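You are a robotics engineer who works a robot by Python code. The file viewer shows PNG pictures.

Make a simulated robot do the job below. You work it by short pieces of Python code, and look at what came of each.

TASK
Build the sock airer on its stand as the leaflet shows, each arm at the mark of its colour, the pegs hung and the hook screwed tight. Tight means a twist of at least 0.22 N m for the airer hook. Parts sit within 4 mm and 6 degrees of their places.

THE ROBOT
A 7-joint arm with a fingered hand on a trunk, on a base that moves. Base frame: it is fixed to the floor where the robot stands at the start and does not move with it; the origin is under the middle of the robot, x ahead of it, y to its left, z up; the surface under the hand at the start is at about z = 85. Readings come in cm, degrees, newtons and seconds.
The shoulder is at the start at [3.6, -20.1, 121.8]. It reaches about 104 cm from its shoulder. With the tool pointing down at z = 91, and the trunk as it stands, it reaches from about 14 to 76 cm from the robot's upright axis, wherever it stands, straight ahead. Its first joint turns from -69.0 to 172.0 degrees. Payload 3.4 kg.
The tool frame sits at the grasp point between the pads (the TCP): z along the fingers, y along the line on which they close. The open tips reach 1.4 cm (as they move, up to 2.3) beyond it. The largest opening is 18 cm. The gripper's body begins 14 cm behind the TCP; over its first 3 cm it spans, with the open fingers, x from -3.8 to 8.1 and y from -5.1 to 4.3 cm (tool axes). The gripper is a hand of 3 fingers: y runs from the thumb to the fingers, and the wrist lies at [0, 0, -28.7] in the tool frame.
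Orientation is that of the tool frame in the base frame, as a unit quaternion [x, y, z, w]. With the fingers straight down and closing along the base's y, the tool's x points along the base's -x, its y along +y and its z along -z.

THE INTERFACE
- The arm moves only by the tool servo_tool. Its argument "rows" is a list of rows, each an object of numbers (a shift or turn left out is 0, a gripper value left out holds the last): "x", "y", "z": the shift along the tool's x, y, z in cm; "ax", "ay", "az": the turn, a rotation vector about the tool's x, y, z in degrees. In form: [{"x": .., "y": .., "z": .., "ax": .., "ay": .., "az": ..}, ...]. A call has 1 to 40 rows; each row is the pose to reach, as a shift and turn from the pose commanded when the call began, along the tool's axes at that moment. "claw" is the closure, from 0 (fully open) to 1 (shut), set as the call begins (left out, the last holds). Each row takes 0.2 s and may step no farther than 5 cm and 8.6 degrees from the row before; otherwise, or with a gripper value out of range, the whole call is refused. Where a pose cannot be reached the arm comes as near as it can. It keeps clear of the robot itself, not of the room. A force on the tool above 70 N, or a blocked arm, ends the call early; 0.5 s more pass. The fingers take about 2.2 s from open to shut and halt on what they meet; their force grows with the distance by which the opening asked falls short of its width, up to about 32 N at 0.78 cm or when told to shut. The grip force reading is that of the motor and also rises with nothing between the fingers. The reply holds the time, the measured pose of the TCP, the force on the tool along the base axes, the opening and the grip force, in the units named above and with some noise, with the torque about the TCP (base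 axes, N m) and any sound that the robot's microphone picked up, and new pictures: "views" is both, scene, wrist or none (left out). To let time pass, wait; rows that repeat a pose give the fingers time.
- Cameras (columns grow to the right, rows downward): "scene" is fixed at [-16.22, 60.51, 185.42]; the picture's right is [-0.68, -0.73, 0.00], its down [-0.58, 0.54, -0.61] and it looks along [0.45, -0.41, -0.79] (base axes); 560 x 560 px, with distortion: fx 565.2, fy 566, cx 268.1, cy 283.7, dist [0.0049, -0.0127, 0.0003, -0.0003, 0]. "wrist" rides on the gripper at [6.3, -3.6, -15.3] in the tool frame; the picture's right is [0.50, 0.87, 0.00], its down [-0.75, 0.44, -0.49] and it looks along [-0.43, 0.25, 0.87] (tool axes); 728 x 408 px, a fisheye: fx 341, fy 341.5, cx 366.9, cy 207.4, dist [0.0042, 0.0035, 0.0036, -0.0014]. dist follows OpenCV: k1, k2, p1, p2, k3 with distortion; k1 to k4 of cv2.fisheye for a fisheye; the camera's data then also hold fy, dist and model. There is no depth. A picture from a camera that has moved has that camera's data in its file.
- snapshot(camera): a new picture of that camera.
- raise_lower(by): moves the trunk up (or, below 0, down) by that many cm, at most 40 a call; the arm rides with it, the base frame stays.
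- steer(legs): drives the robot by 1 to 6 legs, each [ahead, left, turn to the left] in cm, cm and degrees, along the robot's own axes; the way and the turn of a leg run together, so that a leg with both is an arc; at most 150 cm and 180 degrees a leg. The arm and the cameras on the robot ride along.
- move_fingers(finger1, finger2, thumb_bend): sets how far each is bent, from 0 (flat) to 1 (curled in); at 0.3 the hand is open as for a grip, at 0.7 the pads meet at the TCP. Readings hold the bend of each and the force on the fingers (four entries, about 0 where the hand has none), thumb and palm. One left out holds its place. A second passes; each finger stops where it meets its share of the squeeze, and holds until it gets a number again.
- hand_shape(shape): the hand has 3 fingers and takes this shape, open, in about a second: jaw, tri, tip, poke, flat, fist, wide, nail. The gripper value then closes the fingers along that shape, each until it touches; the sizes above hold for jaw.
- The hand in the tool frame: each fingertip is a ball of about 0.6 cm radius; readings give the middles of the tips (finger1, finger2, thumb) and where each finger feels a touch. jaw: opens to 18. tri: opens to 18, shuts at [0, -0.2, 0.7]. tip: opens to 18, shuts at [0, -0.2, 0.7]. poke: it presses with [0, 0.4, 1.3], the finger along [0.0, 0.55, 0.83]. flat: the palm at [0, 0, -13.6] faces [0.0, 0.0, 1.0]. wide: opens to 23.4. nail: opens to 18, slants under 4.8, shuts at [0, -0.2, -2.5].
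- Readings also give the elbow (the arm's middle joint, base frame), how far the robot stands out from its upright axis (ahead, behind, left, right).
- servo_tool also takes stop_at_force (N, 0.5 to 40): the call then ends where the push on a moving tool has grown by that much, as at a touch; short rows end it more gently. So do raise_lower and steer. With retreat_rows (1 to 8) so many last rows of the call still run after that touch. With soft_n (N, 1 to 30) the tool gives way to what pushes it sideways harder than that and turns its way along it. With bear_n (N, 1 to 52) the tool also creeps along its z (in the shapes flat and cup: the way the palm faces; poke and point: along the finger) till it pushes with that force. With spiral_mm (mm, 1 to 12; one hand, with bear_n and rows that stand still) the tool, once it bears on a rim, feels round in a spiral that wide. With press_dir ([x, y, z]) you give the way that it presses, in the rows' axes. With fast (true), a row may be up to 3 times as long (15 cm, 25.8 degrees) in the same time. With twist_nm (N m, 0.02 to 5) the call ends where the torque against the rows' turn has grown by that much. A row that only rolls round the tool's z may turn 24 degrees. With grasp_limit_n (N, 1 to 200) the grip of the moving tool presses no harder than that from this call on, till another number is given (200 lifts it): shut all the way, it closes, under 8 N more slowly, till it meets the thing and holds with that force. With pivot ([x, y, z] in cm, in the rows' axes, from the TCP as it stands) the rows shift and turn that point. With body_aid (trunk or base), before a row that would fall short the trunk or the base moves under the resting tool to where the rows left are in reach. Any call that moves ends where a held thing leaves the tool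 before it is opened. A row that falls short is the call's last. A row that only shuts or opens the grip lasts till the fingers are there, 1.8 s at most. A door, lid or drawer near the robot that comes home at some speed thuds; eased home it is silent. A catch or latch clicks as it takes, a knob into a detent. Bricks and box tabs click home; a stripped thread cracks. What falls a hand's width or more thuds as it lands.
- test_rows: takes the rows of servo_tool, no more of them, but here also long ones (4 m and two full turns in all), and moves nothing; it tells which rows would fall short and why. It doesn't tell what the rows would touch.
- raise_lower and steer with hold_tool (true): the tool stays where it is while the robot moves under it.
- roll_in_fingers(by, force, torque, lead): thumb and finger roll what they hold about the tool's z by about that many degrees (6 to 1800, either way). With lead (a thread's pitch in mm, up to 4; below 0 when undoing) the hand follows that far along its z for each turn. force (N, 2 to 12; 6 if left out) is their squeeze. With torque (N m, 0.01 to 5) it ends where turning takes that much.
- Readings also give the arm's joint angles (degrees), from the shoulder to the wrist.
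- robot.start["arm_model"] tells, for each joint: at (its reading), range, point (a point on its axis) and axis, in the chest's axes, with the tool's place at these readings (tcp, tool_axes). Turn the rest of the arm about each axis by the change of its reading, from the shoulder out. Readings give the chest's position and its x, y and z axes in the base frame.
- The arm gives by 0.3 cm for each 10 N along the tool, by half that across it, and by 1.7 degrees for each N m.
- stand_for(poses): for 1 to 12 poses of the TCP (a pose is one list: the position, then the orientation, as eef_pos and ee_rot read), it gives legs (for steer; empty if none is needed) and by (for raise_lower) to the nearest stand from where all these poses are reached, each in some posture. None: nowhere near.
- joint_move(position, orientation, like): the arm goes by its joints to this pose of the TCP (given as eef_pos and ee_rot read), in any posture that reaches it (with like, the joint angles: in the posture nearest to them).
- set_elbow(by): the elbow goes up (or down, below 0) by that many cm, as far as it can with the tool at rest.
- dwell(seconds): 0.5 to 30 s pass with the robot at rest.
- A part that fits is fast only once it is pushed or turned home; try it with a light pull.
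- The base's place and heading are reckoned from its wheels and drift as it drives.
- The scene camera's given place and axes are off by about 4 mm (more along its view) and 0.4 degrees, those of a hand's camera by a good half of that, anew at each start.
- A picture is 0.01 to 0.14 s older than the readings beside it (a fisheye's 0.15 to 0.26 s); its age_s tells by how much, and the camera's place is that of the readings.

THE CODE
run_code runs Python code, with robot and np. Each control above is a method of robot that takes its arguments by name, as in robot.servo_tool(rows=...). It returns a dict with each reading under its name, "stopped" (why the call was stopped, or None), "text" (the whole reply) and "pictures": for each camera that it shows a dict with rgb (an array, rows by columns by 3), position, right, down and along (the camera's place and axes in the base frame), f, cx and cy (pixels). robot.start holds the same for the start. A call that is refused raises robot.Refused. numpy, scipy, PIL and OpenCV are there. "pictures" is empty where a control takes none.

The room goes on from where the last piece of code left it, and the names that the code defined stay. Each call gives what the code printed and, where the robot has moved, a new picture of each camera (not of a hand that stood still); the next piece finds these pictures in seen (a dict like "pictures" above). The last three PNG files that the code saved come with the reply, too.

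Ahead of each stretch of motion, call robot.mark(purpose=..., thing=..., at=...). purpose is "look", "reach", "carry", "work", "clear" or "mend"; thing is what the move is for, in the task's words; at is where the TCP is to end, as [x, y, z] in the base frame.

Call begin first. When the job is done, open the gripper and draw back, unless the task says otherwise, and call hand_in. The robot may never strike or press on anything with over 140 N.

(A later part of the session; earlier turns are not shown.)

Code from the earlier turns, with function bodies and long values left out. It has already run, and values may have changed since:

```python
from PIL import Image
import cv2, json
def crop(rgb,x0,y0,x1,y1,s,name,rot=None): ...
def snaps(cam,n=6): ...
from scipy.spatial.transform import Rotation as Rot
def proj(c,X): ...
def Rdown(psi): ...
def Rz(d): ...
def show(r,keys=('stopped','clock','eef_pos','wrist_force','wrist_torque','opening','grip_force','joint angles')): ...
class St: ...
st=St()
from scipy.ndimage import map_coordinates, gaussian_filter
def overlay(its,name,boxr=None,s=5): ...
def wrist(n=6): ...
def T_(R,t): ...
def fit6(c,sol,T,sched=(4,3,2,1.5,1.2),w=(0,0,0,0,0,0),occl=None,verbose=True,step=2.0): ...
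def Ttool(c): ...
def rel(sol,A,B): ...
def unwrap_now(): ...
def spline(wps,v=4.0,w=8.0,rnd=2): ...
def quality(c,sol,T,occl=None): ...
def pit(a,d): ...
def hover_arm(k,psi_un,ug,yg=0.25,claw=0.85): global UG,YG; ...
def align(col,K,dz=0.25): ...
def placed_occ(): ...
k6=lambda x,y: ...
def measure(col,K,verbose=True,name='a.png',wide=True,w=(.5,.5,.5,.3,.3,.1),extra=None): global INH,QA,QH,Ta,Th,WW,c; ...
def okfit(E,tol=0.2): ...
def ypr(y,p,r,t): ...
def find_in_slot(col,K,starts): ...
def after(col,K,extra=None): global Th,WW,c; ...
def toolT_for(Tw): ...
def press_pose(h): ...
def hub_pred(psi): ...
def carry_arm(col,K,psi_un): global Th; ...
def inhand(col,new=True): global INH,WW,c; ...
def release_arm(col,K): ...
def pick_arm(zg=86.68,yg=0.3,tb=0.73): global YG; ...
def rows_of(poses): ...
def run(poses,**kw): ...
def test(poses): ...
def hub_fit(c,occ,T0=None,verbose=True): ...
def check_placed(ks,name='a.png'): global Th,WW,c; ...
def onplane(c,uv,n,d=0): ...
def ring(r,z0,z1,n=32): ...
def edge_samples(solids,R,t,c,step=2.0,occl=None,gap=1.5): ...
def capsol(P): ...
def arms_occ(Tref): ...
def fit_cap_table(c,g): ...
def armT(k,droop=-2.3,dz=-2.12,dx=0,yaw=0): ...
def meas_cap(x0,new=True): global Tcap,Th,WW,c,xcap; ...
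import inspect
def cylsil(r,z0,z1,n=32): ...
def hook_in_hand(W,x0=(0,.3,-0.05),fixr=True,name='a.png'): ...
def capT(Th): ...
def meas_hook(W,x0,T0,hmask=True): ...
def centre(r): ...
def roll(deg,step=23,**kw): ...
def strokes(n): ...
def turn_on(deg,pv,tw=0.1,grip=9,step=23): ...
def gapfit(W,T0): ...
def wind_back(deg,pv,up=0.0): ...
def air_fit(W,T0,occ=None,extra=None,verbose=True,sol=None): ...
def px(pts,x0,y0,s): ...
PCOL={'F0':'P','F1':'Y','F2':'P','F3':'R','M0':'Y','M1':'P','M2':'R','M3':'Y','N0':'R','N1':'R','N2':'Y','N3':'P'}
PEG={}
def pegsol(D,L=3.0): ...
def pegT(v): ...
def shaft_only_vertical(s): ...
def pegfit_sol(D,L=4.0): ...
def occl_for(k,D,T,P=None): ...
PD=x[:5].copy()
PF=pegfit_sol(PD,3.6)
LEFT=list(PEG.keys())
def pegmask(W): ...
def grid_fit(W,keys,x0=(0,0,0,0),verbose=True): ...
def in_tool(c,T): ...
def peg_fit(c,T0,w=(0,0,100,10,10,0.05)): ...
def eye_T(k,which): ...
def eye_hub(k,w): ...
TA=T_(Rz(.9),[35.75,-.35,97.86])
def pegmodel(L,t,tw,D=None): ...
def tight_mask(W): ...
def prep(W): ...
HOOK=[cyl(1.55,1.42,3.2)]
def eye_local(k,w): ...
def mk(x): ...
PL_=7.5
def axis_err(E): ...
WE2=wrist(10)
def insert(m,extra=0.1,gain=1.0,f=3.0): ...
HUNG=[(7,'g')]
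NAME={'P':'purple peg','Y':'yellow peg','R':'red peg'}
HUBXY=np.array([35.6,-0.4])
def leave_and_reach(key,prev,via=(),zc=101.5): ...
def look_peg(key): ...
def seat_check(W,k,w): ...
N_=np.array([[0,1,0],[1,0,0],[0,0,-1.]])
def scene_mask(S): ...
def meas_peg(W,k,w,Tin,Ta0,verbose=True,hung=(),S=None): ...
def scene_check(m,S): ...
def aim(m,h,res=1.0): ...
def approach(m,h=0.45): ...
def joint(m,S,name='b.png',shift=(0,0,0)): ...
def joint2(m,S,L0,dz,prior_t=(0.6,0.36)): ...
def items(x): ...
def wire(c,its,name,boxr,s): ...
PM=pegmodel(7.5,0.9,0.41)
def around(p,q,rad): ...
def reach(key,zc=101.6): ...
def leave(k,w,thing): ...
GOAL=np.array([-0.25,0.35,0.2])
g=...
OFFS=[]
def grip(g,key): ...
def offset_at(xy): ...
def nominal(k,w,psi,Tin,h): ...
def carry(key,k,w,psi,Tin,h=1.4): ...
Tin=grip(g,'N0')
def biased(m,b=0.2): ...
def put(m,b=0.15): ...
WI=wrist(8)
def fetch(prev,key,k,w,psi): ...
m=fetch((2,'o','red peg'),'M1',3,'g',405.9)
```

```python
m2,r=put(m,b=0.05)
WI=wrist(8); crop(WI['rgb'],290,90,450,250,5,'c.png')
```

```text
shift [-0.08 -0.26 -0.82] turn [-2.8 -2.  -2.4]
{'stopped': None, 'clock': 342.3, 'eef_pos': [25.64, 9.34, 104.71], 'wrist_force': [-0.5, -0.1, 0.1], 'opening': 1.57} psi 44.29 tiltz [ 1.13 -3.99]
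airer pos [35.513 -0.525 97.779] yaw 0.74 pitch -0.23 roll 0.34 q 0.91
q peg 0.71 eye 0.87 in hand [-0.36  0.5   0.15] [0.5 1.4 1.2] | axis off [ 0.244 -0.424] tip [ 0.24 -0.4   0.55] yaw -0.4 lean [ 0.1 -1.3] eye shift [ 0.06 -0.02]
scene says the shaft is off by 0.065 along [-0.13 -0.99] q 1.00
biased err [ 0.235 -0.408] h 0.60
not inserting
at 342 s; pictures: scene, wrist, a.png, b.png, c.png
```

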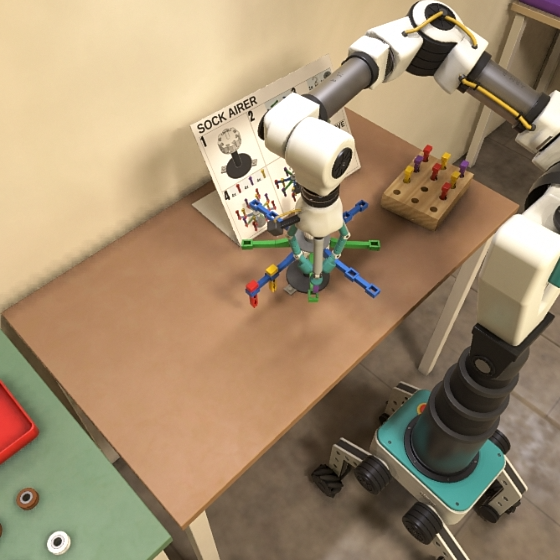

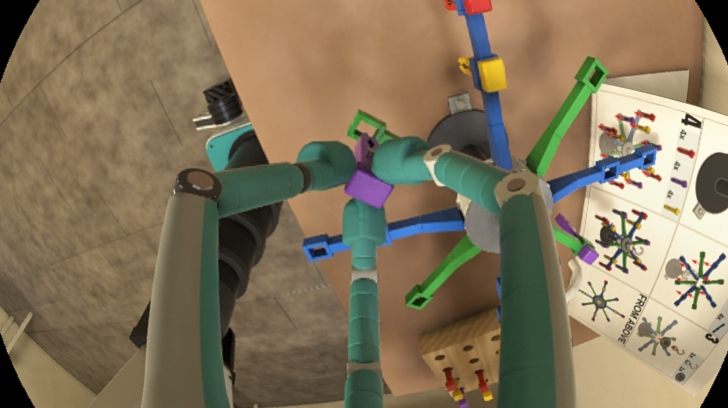

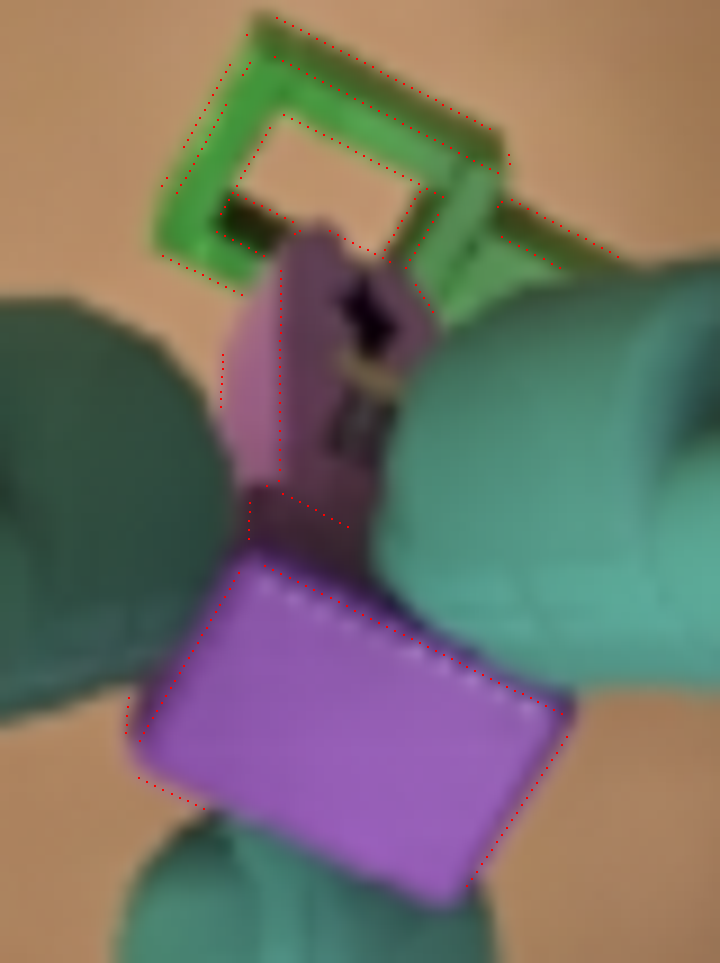

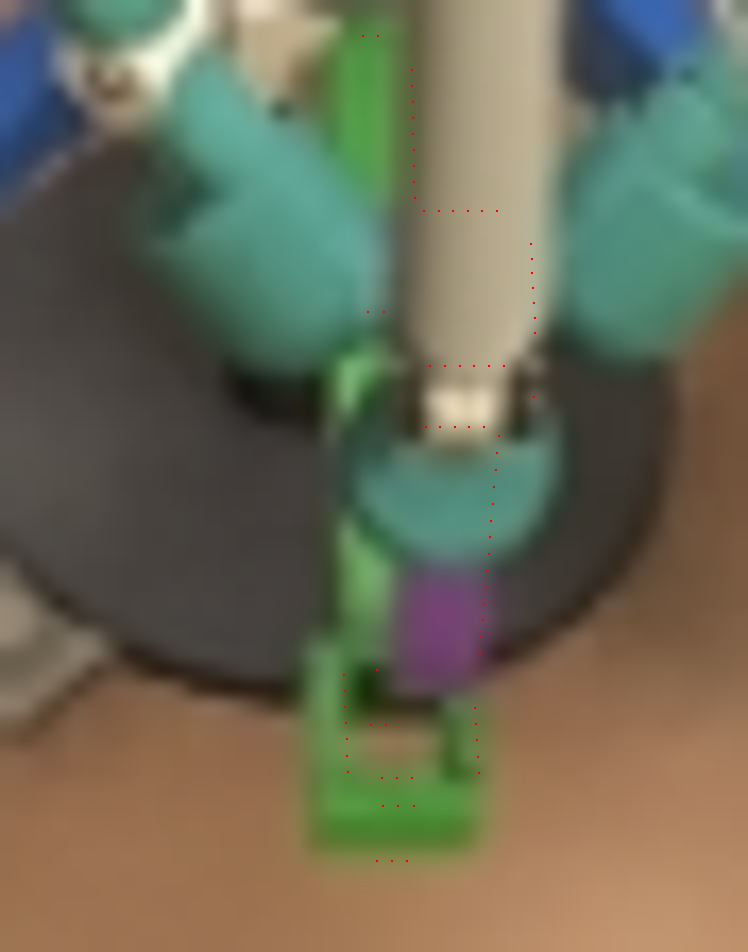

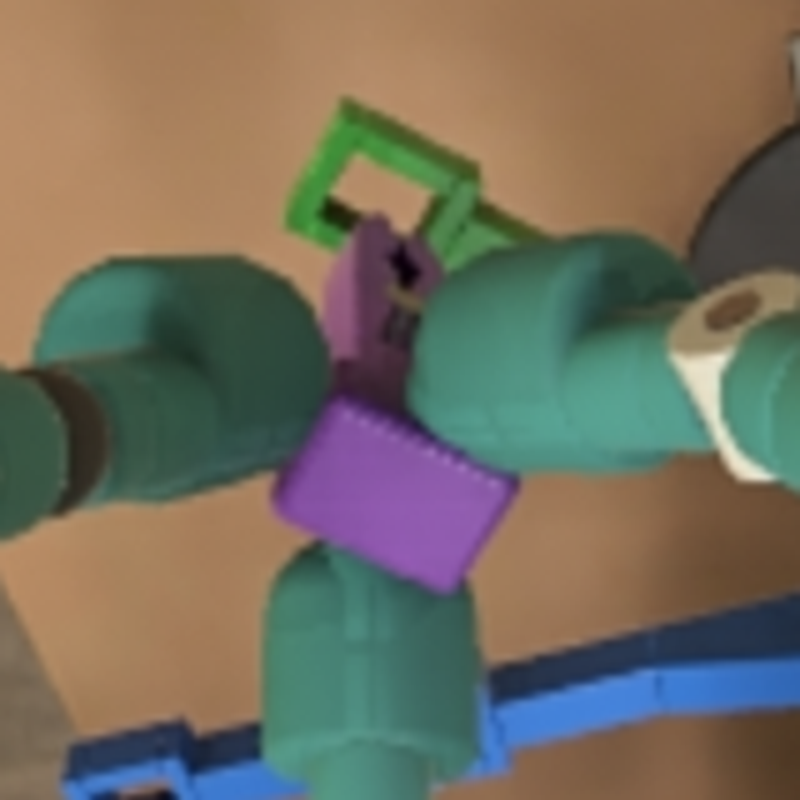

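```python
def pegness(rgb,col):
    f=rgb.astype(float)+8; R_,G_,B_=f[...,0],f[...,1],f[...,2]
    if col=='P': return np.clip(((B_-G_)/(B_+G_)+0.06)/0.16,0,1)*np.clip(((R_-G_)/(R_+G_)+0.03)/0.1,0,1)
    if col=='R': return np.clip(((R_-G_)/(R_+G_)-0.17)/0.18,0,1)*np.clip(((R_-B_)/(R_+B_)+0.0)/0.2,0,1)
    return np.clip(((G_-B_)/(G_+B_)-0.20)/0.2,0,1)*np.clip(((R_-G_)/(R_+G_)+0.04)/0.1,0,1)
JAW=[]
for sg in (1,-1):
    poly=[(0,-1.1),(sg*.7,-1.1),(sg*.7,-6.6),(sg*.41,-7.5),(sg*.15,-7.5),(0,-7.0)]
    JAW.append(np.array([(x_,y_,z_) for x_,z_ in poly for y_ in (-.45,.45)]))
BX=(345,116,395,156)
def silhouette(c,T):
    im=np.zeros(((BX[3]-BX[1])*6,(BX[2]-BX[0])*6),np.uint8)
    for V in JAW:
        U=(proj(c,V@T[:3,:3].T+T[:3,3])-BX[:2]+.5)*6-.5; cv2.fillConvexPoly(im,cv2.convexHull((U*16).round().astype(np.int32)),255,cv2.LINE_8,4)
    return gaussian_filter(cv2.resize(im,None,fx=1/6,fy=1/6,interpolation=cv2.INTER_AREA)/255.,0.7)
def colour_fit(c,T0,col):
    A=pegness(c['rgb'],col)[BX[1]:BX[3],BX[0]:BX[2]]; ok=~c['mask'][BX[1]:BX[3],BX[0]:BX[2]]
    mk=lambda d:T0@ypr(0,np.degrees(d[0]/7.5),np.degrees(d[1]/7.5),[0,0,0])
    cost=lambda d:(np.abs(silhouette(c,mk(d))-A)*ok).sum()
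    d=min(((a,b) for a in np.arange(-.7,.71,.1) for b in np.arange(-.7,.71,.1)),key=cost)
    d=min(((d[0]+a,d[1]+b) for a in np.arange(-.1,.11,.02) for b in np.arange(-.1,.11,.02)),key=cost)
    return mk(d),cost(d)
def meas_peg(W,k,w,Tin,Ta0,verbose=True,hung=(),S=None):
    col={'g':'P','i':'Y','o':'R'}[w]
    c=prep(W); Tt=Ttool(c); Tp=Tt@Tin
    T=fit6(c,PM[:1],Tp,occl=PM[1:],w=(0,0,300,3,3,0.05),sched=(3,2,1.5,1.2),step=0.7,verbose=False)
    Tc,cost=colour_fit(c,T,col)
    Tp=fit6(c,PM,Tc,w=(0,0,300,0.5,0.5,0.05),sched=(1.2,1.2),step=0.7,verbose=False); qp=quality(c,PM,Tp)
    tip=lambda T:(np.linalg.inv(Tt)@T@[0,0,-PL_,1])[:2]
    print('end in tool: colour',tip(Tc).round(3),'edges',tip(Tp).round(3),'cost %.0f'%cost)
    agree=np.linalg.norm(tip(Tc)-tip(Tp))<0.16
    # the mean of the two
    dv=(Tc@[0,0,-PL_,1]-Tp@[0,0,-PL_,1])[:3]*0.5; a=-Tp[:3,2]; Tp[:3,:3]=Rot.from_rotvec(np.cross(a,dv)/PL_).as_matrix()@Tp[:3,:3]
    occ=HOOK+[s for kk,ww in hung for s in rel(PM,eye_hub(kk,ww)@T_(np.eye(3),[0,0,PD[2]]),np.eye(4))]
    Ta,qa=air_fit(W,Ta0,occ=rel(PM,Tp,Ta0)+occ,verbose=verbose)
    EL=eye_local(k,w); Te=Ta@eye_hub(k,w); occe=rel(occ,np.eye(4),eye_hub(k,w))
    Te=fit6(c,EL[2:],Te,occl=rel(PM,Tp,Te)+occe+EL[:2],w=(0,0,100,20,20,3),sched=(2,1.5,1.2),step=1.0,verbose=False); qe=quality(c,EL[2:],Te,rel(PM,Tp,Te)+occe)
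    E=np.linalg.inv(Te)@Tp; er,a,h=axis_err(E); e,ang=in_tool(c,Tp); yw=(np.degrees(np.arctan2(E[1,0],E[0,0]))+90)%180-90
    if verbose: print('q peg %.2f eye %.2f'%(qp,qe),'in hand',e.round(2),ang.round(1),'| axis off',er.round(3),'tip',(E@[0,0,-PL_,1])[:3].round(2),'yaw %.1f'%yw,'lean',np.degrees(a[:2]).round(1),'eye shift',(np.linalg.inv(Ta@eye_hub(k,w))@Te)[:2,3].round(2))
    overlay([(PM,Tp[:3,:3],Tp[:3,3],c),(EL,Te[:3,:3],Te[:3,3],c,rel(PM,Tp,Te))],'a.png',(330,108,410,215),9)
    m=dict(W=W,c=c,Ta=Ta,Te=Te,Tp=Tp,E=E,er=er,a=a,h=h,yaw=yw,q=(qa,qp if agree else 0,qe),Tin=np.linalg.inv(Tt)@Tp,k=k,w=w)
    if S is not None: scene_check(m,S)
    return m
print('hover picture again'); ma=meas_peg(m['W'],3,'g',m['Tin'],m['Ta'],hung=HUNG); Image.open('a.png').save('c.png')
print('first peg'); mb=meas_peg(WE2,7,'g',T_(N_,[-.3,.63,.17]),TA)
print('now'); m3=meas_peg(m2['W'],3,'g',m2['Tin'],m2['Ta'],hung=HUNG)
A=pegness(m3['c']['rgb'],'P')[BX[1]:BX[3],BX[0]:BX[2]]; Sx=silhouette(m3['c'],m3['Tp'])
Image.fromarray((np.dstack([A,Sx,Sx*0+m3['c']['mask'][BX[1]:BX[3],BX[0]:BX[2]]*.6])*255).astype(np.uint8)).resize((800,640),Image.BICUBIC).save('b.png')
```

```text
hover picture again
end in tool: colour [-0.302  0.351] edges [-0.211  0.296] cost 50
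airer pos [35.675 -0.42  97.762] yaw 0.83 pitch -0.22 roll 0.29 q 0.92
q peg 0.78 eye 0.98 in hand [-0.36  0.5   0.15] [0.7 1.3 0.8] | axis off [-0.328  0.118] tip [-0.26  0.1   1.29] yaw -3.5 lean [-2.4  0.5] eye shift [ 0.04 -0.03]
first peg
end in tool: colour [-0.285  0.532] edges [-0.244  0.489] cost 57
airer pos [35.857 -0.495 97.667] yaw 0.74 pitch -0.13 roll 0.48 q 0.86
q peg 0.88 eye 0.95 in hand [-0.3   0.63  0.17] [-0.9  0.9  0.3] | axis off [ 0.145 -0.119] tip [ 0.17 -0.12  0.55] yaw -0.3 lean [-1.6  0.1] eye shift [ 0.03 -0.01]
now
end in tool: colour [-0.305  0.398] edges [-0.263  0.35 ] cost 47
airer pos [35.513 -0.526 97.778] yaw 0.74 pitch -0.23 roll 0.34 q 0.91
q peg 0.71 eye 0.87 in hand [-0.36  0.5   0.15] [0.6 0.9 0.6] | axis off [ 0.313 -0.523] tip [ 0.3  -0.49  0.56] yaw -0.4 lean [ 0.6 -1.9] eye shift [ 0.06 -0.02]
at 342 s; pictures: c.png, a.png, b.png
```

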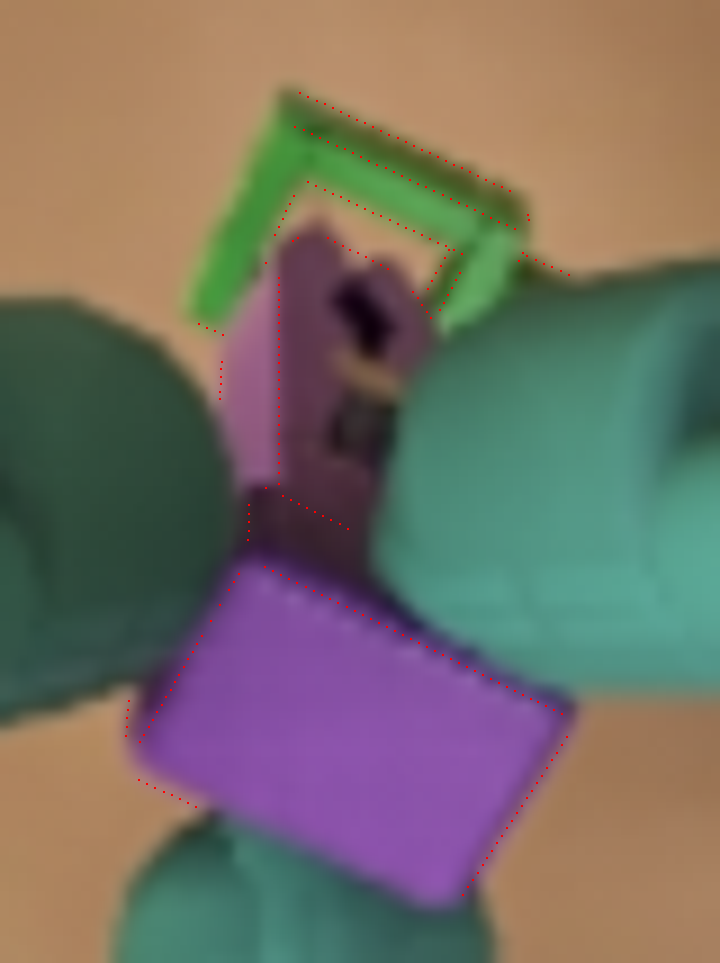

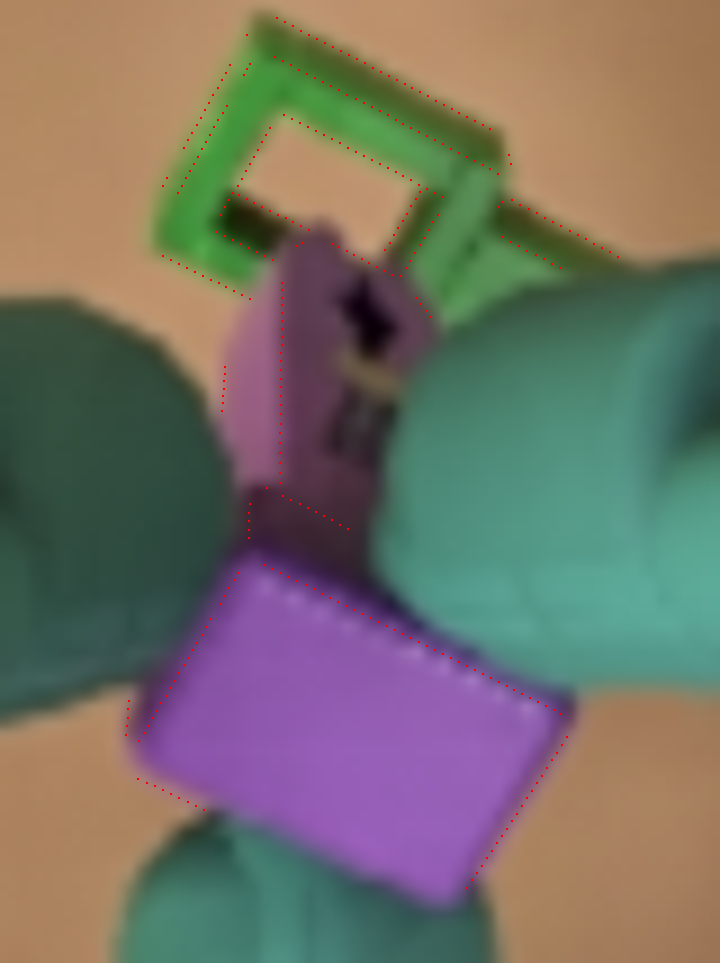

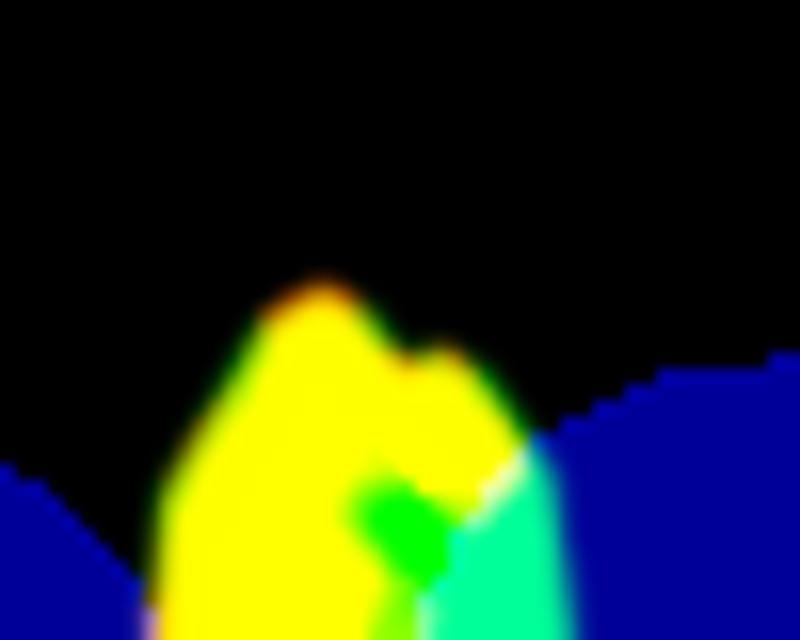

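```python
src=inspect.getsource(meas_peg)
src=src.replace("    Tp=fit6(c,PM,Tc,w=(0,0,300,0.5,0.5,0.05)","    Tc[:3,:3]=Rot.from_rotvec(np.cross(-Tc[:3,2],Tt[:3,:3]@np.array([0.15,-0.08,0]))/PL_).as_matrix()@Tc[:3,:3]\n    Tp=fit6(c,PM,Tc,w=(0,0,300,0.5,0.5,0.05)")
exec(src)
m3=meas_peg(m2['W'],3,'g',m2['Tin'],m2['Ta'],hung=HUNG); Image.open('a.png').save('c.png')
def put(m,b=0.05,h=0.55):
    if min(m['q'])<0.65: print('poor fit'); return m,None
    m2=approach(biased(m,b),h)
    mb=biased(m2,b); print('biased err',mb['er'].round(3),'h %.2f'%mb['h'])
    same=np.linalg.norm((m['Tin']@[0,0,-PL_,1]-m2['Tin']@[0,0,-PL_,1])[:2]); print('the two views differ by %.2f'%same)
    if st.r['stopped'] or min(m2['q'])<0.65 or np.abs(mb['er']).max()>0.22 or same>0.13: print('not inserting'); return m2,None
    r=insert(mb,extra=-0.15); show(r); print(r['finger forces'])
    return m2,r
m2,r=put(m3,h=0.45)
WI=wrist(8); crop(WI['rgb'],290,90,450,250,5,'b.png')
```

```text
end in tool: colour [-0.155  0.318] edges [-0.186  0.299] cost 47
airer pos [35.513 -0.526 97.778] yaw 0.74 pitch -0.23 roll 0.34 q 0.91
q peg 0.71 eye 0.87 in hand [-0.36  0.5   0.15] [0.4 1.4 1.4] | axis off [ 0.245 -0.394] tip [ 0.24 -0.38  0.55] yaw -0.5 lean [ 0.1 -1.1] eye shift [ 0.06 -0.02]
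shift [ 0.09  0.42 -0.16] turn [0.  0.1 0. ]
{'stopped': None, 'clock': 343.6, 'eef_pos': [25.65, 9.74, 104.51], 'wrist_force': [-0.2, 0.3, -0.7], 'opening': 1.63} psi 44.29 tiltz [ 1.13 -3.99]
end in tool: colour [-0.133  0.332] edges [-0.156  0.352] cost 48
airer pos [35.722 -0.431 97.798] yaw 0.76 pitch -0.22 roll 0.37 q 0.90
q peg 0.75 eye 0.86 in hand [-0.37  0.49  0.15] [-0.1  1.2  1.7] | axis off [ 0.021 -0.07 ] tip [ 0.02 -0.06  0.43] yaw -1.4 lean [ 0.3 -0.8] eye shift [ 0.07 -0.03]
scene says the shaft is off by -0.193 along [-0.13 -0.99] q 0.67
biased err [ 0.012 -0.055] h 0.48
the two views differ by 0.04
went down 6.69 of 6.88
{'stopped': None, 'clock': 347.3, 'eef_pos': [25.9, 9.45, 97.82], 'wrist_force': [0.1, 0.3, 0.2], 'wrist_torque': [0.0, 0.0, 0.0], 'opening': 1.63, 'grip_force': 9.1, 'joint angles': [109.1, -10.2, -95.1, 90.6, -75.1, 86.4, -35.7]} psi 44.39 tiltz [ 0.88 -3.97]
[9.9, 9.8, 0.0, 0.1, 4.9, 0.0]
at 347 s; pictures: scene, wrist, c.png, a.png, b.png
```

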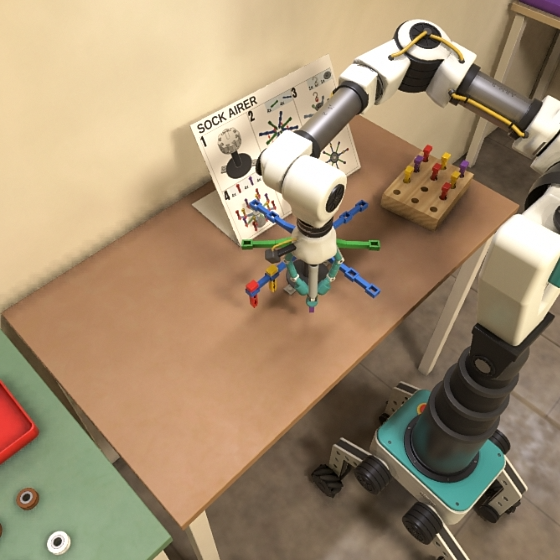

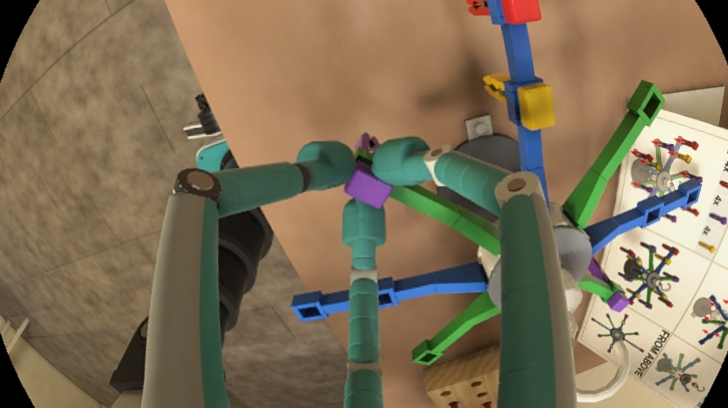

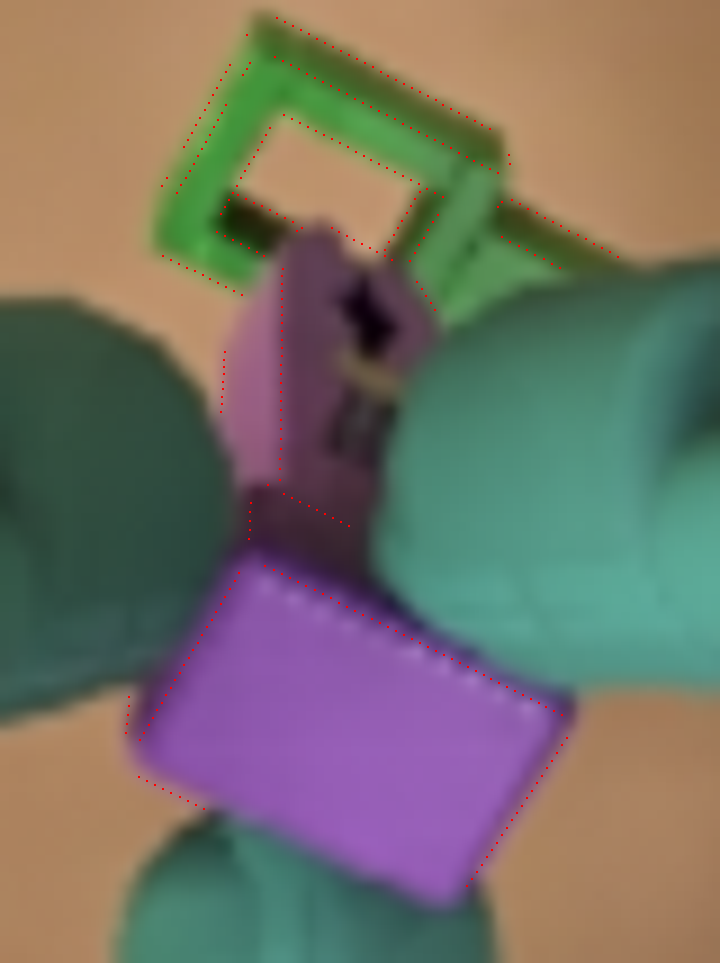

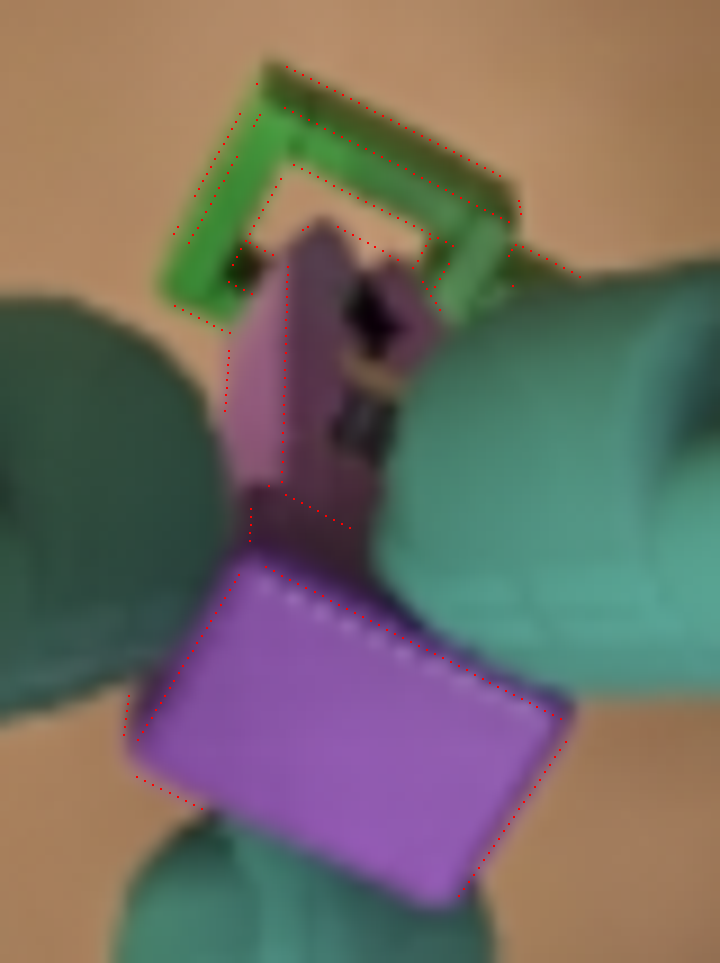

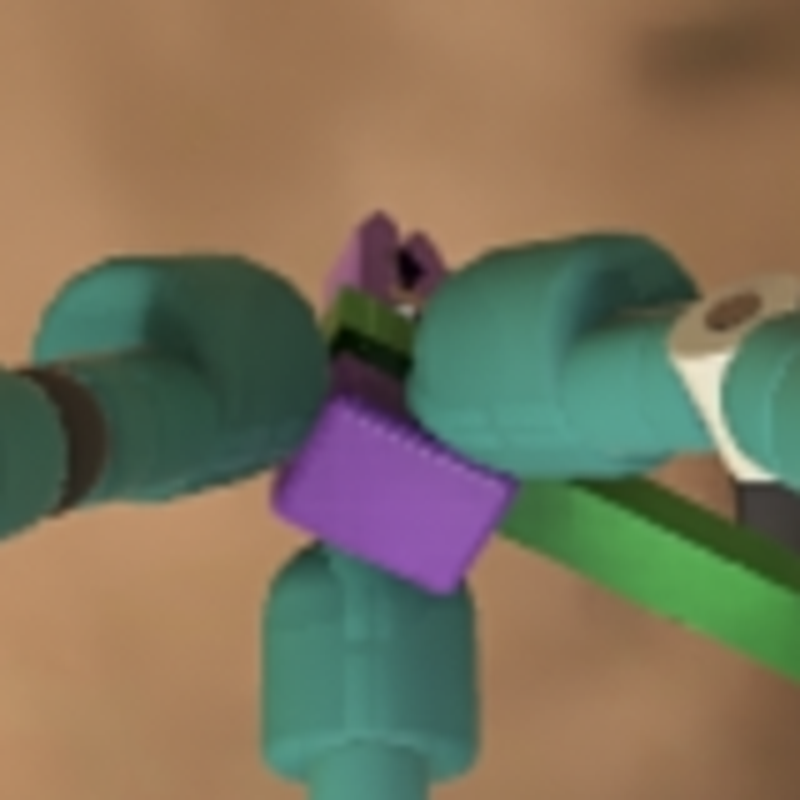

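```python
OFFS[-1]=(OFFS[-1][0],OFFS[-1][1]+m['Te'][:3,:3]@np.array([-0.135,0.35,0])); print(OFFS)
m=fetch((3,'g','purple peg'),'F1',4,'i',450.9)
```

```text
[(array([35.626, 17.199]), array([-0.211, -0.075,  0.176])), (array([25.883,  9.554]), array([-0.042, -0.525,  0.145]))]
seat (3, 'g') pos [ 0.145 -0.208  0.559] yaw 0.61 pitch -0.72 roll 0.80 q 0.79 0.94
19 every row is in reach nearest to hook 10.9
{'stopped': None, 'clock': 353.1, 'eef_pos': [37.57, -37.5, 93.47], 'wrist_force': [0.5, 0.0, -0.5], 'wrist_torque': [-0.02, 0.0, 0.02], 'opening': 3.74, 'grip_force': 0.0, 'joint angles': [103.4, 64.3, -99.7, 114.4, -86.7, 87.7, -50.5]} psi 9.64 tiltz [0.11 0.01]
grid shift [-0.21  0.04  0.02] pos [ 33.657 -43.907  93.328] yaw -0.20 pitch -0.16 roll 0.02 q 0.70
peg in hand [-0.06  0.25  0.19] [-0.2 -0.1  0. ] q 0.74
grip 1.86 8.6 [6.8, 6.7, 0.1, 0.0, 6.4, 0.0] [[1.21, 0.59, 0.7], [-1.22, 0.59, 0.6], [-0.01, -1.19, 0.59]]
grid shift [-0.21  0.03  0.22] pos [ 33.09  -44.838  93.531] yaw -0.42 pitch 0.13 roll -0.00 q 0.70
held [array([-0.2 ,  0.48,  0.11]), array([0.76, 0.92, 0.01])] q 0.75
20 every row is in reach nearest to hook 11.2 lowest over airer 106.9
{'stopped': None, 'clock': 359.7, 'eef_pos': [23.69, -0.54, 105.61], 'wrist_force': [0.6, -0.1, -0.1], 'wrist_torque': [0.04, 0.01, 0.03], 'opening': 1.81, 'grip_force': 9.6, 'joint angles': [113.9, 6.9, -85.8, 109.9, -71.1, 89.7, -76.7]} psi 89.84 tiltz [2.19 0.08]
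end in tool: colour [-0.153  0.164] edges [-0.186  0.249] cost 54
airer pos [35.807 -0.552 97.887] yaw 0.81 pitch 0.08 roll 0.36 q 0.90
q peg 0.67 eye 0.96 in hand [-0.16  0.56  0.11] [ 0.   2.7 -0. ] | axis off [-0.085 -0.048] tip [ 0.   -0.08  1.46] yaw -0.9 lean [-2.7  1. ] eye shift [ 0.03 -0.  ]
scene says the shaft is off by -0.121 along [-0.85 -0.53] q 0.94
at 360 s; pictures: scene, wrist, c.png, a.png, b.png
```

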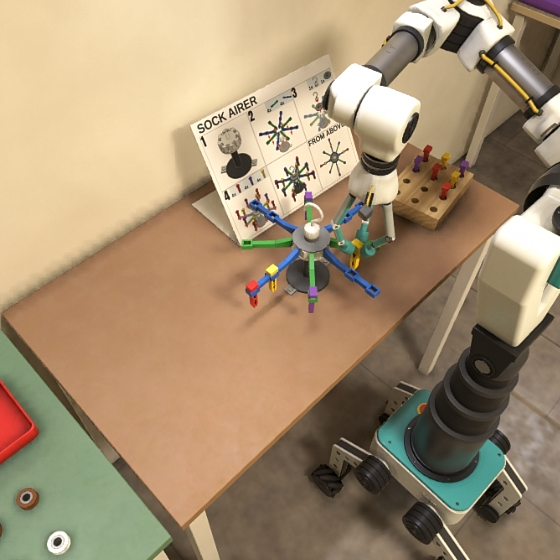

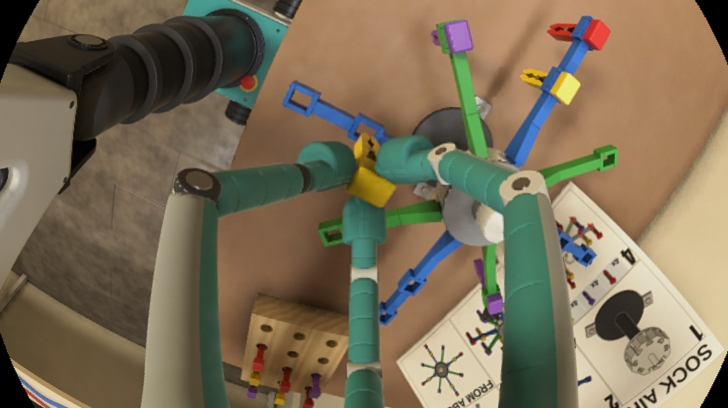

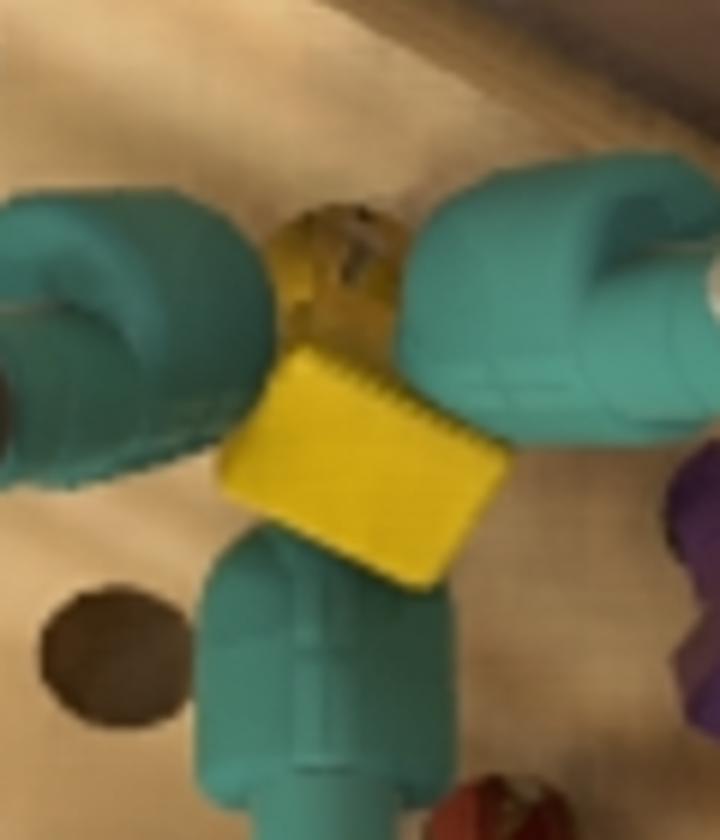

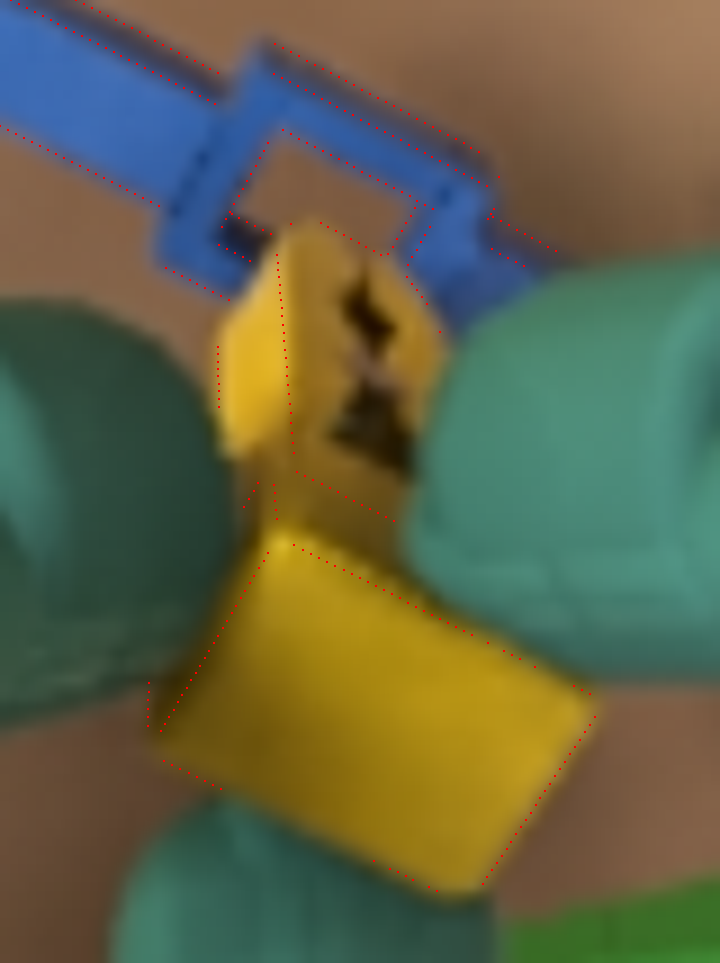

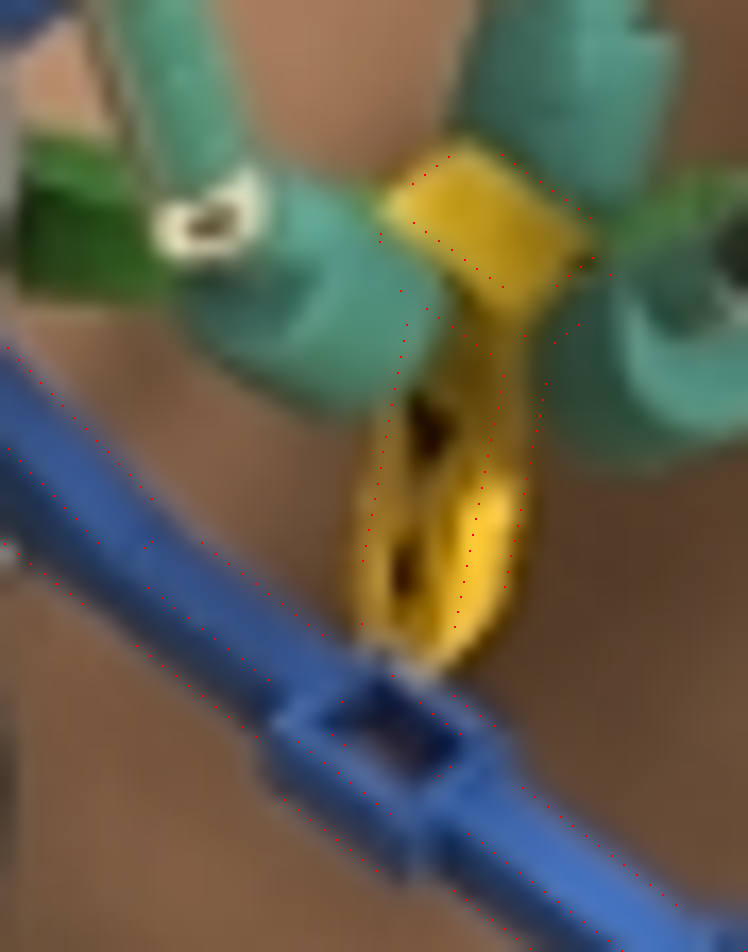

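```python
m2,r=put(m,b=0.05)
WI=wrist(8); crop(WI['rgb'],290,90,450,250,5,'c.png')
```

```text
shift [-0.17  0.02 -0.98] turn [-1.7  0.  -0.9]
{'stopped': None, 'clock': 360.9, 'eef_pos': [23.57, -0.56, 104.61], 'wrist_force': [0.3, -0.1, -0.8], 'opening': 1.8} psi 90.89 tiltz [ 3.81 -0.05]
end in tool: colour [-0.145  0.181] edges [-0.141  0.227] cost 73
airer pos [35.668 -0.43  97.75 ] yaw 0.80 pitch 0.14 roll 0.38 q 0.91
q peg 0.63 eye 0.96 in hand [-0.16  0.56  0.11] [-0.   2.7  0.1] | axis off [-0.048 -0.056] tip [-0.03 -0.05  0.51] yaw 0.1 lean [-1.  -0.2] eye shift [ 0.02 -0.01]
scene says the shaft is off by -0.093 along [-0.85 -0.53] q 0.93
biased err [-0.058 -0.041] h 0.56
the two views differ by 0.03
not inserting
at 361 s; pictures: scene, wrist, a.png, b.png, c.png
```

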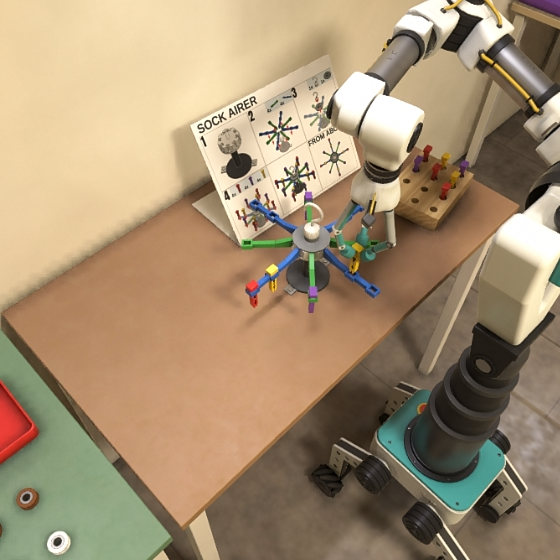

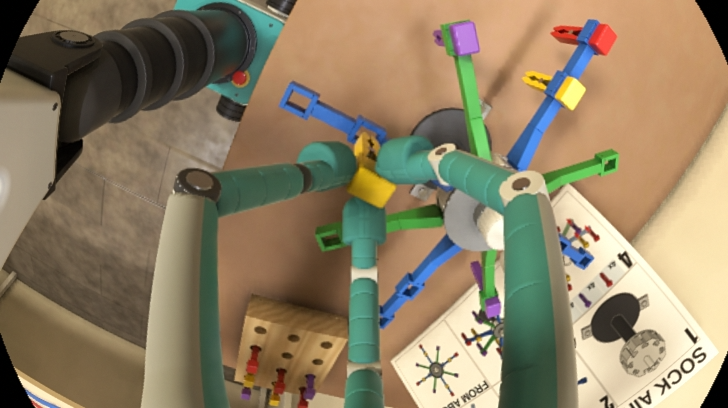

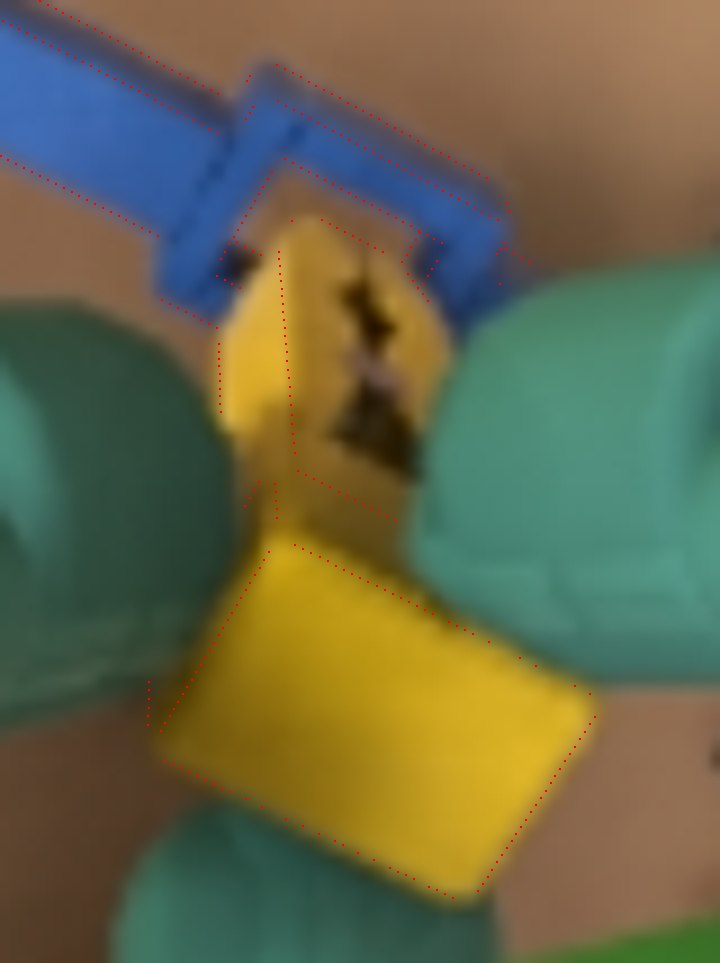

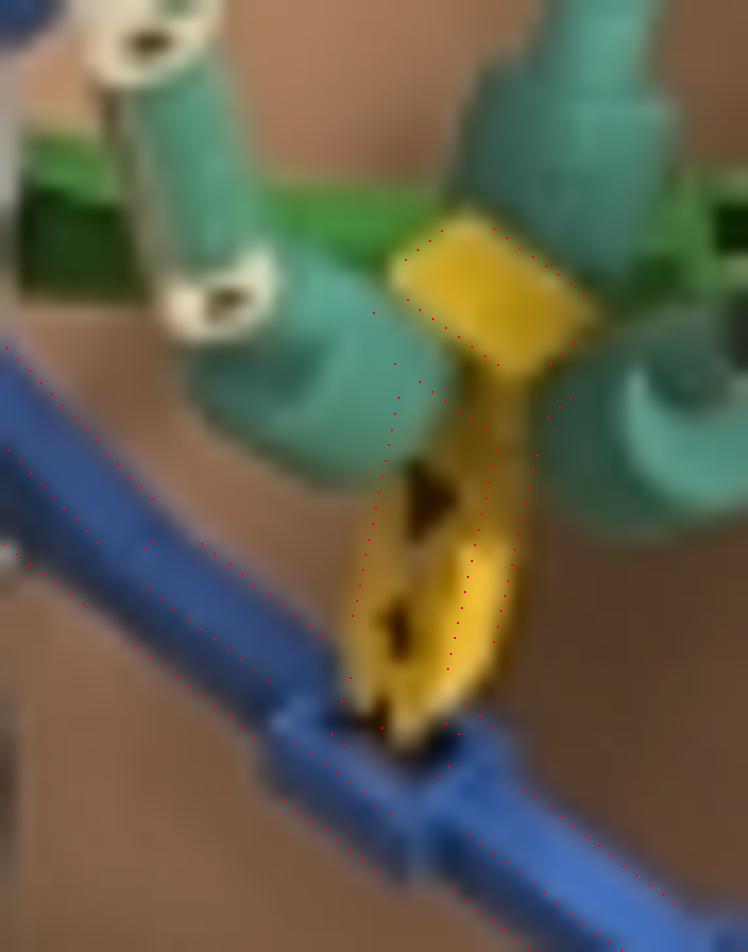

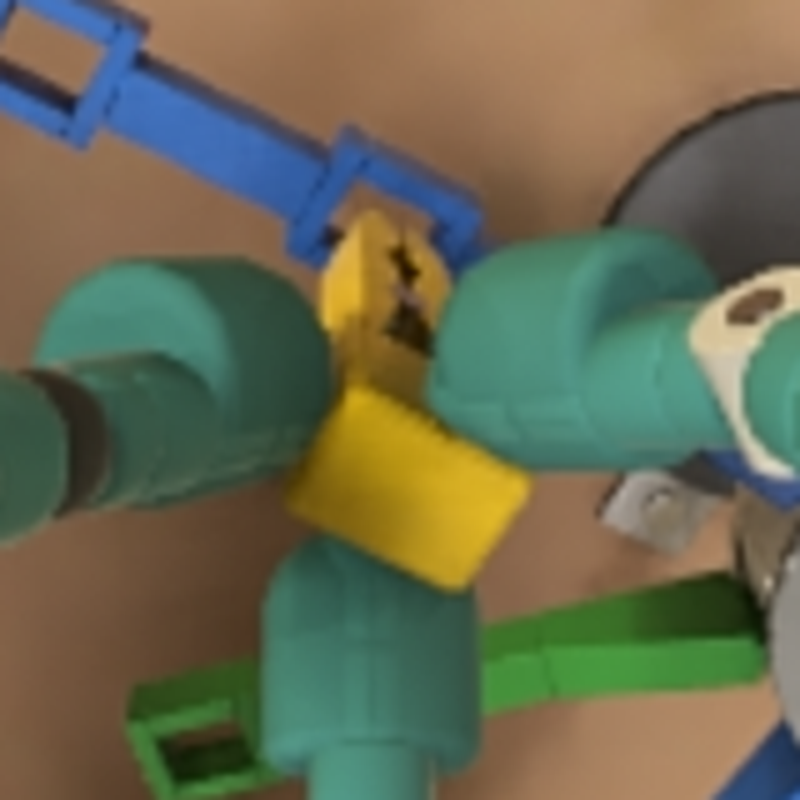

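```python
mb=biased(m2,0.05); mb['er']=np.array([-0.03,-0.025])
r=insert(mb,extra=-0.15); show(r); print(r['finger forces'])
WI=wrist(8); crop(WI['rgb'],290,90,450,250,5,'c.png')
src2=inspect.getsource(put).replace('0.65','0.55'); exec(src2)
```

```text
went down 6.88 of 6.95
{'stopped': None, 'clock': 364.7, 'eef_pos': [23.65, -0.49, 97.73], 'wrist_force': [-0.3, -0.4, 0.4], 'wrist_torque': [0.0, 0.02, 0.02], 'opening': 1.83, 'grip_force': 8.4, 'joint angles': [108.4, 5.2, -92.7, 113.8, -80.7, 84.2, -73.4]} psi 90.89 tiltz [ 3.81 -0.05]
[8.0, 7.7, 0.0, 0.0, 5.0, 0.0]
at 365 s; pictures: scene, wrist, c.png
```

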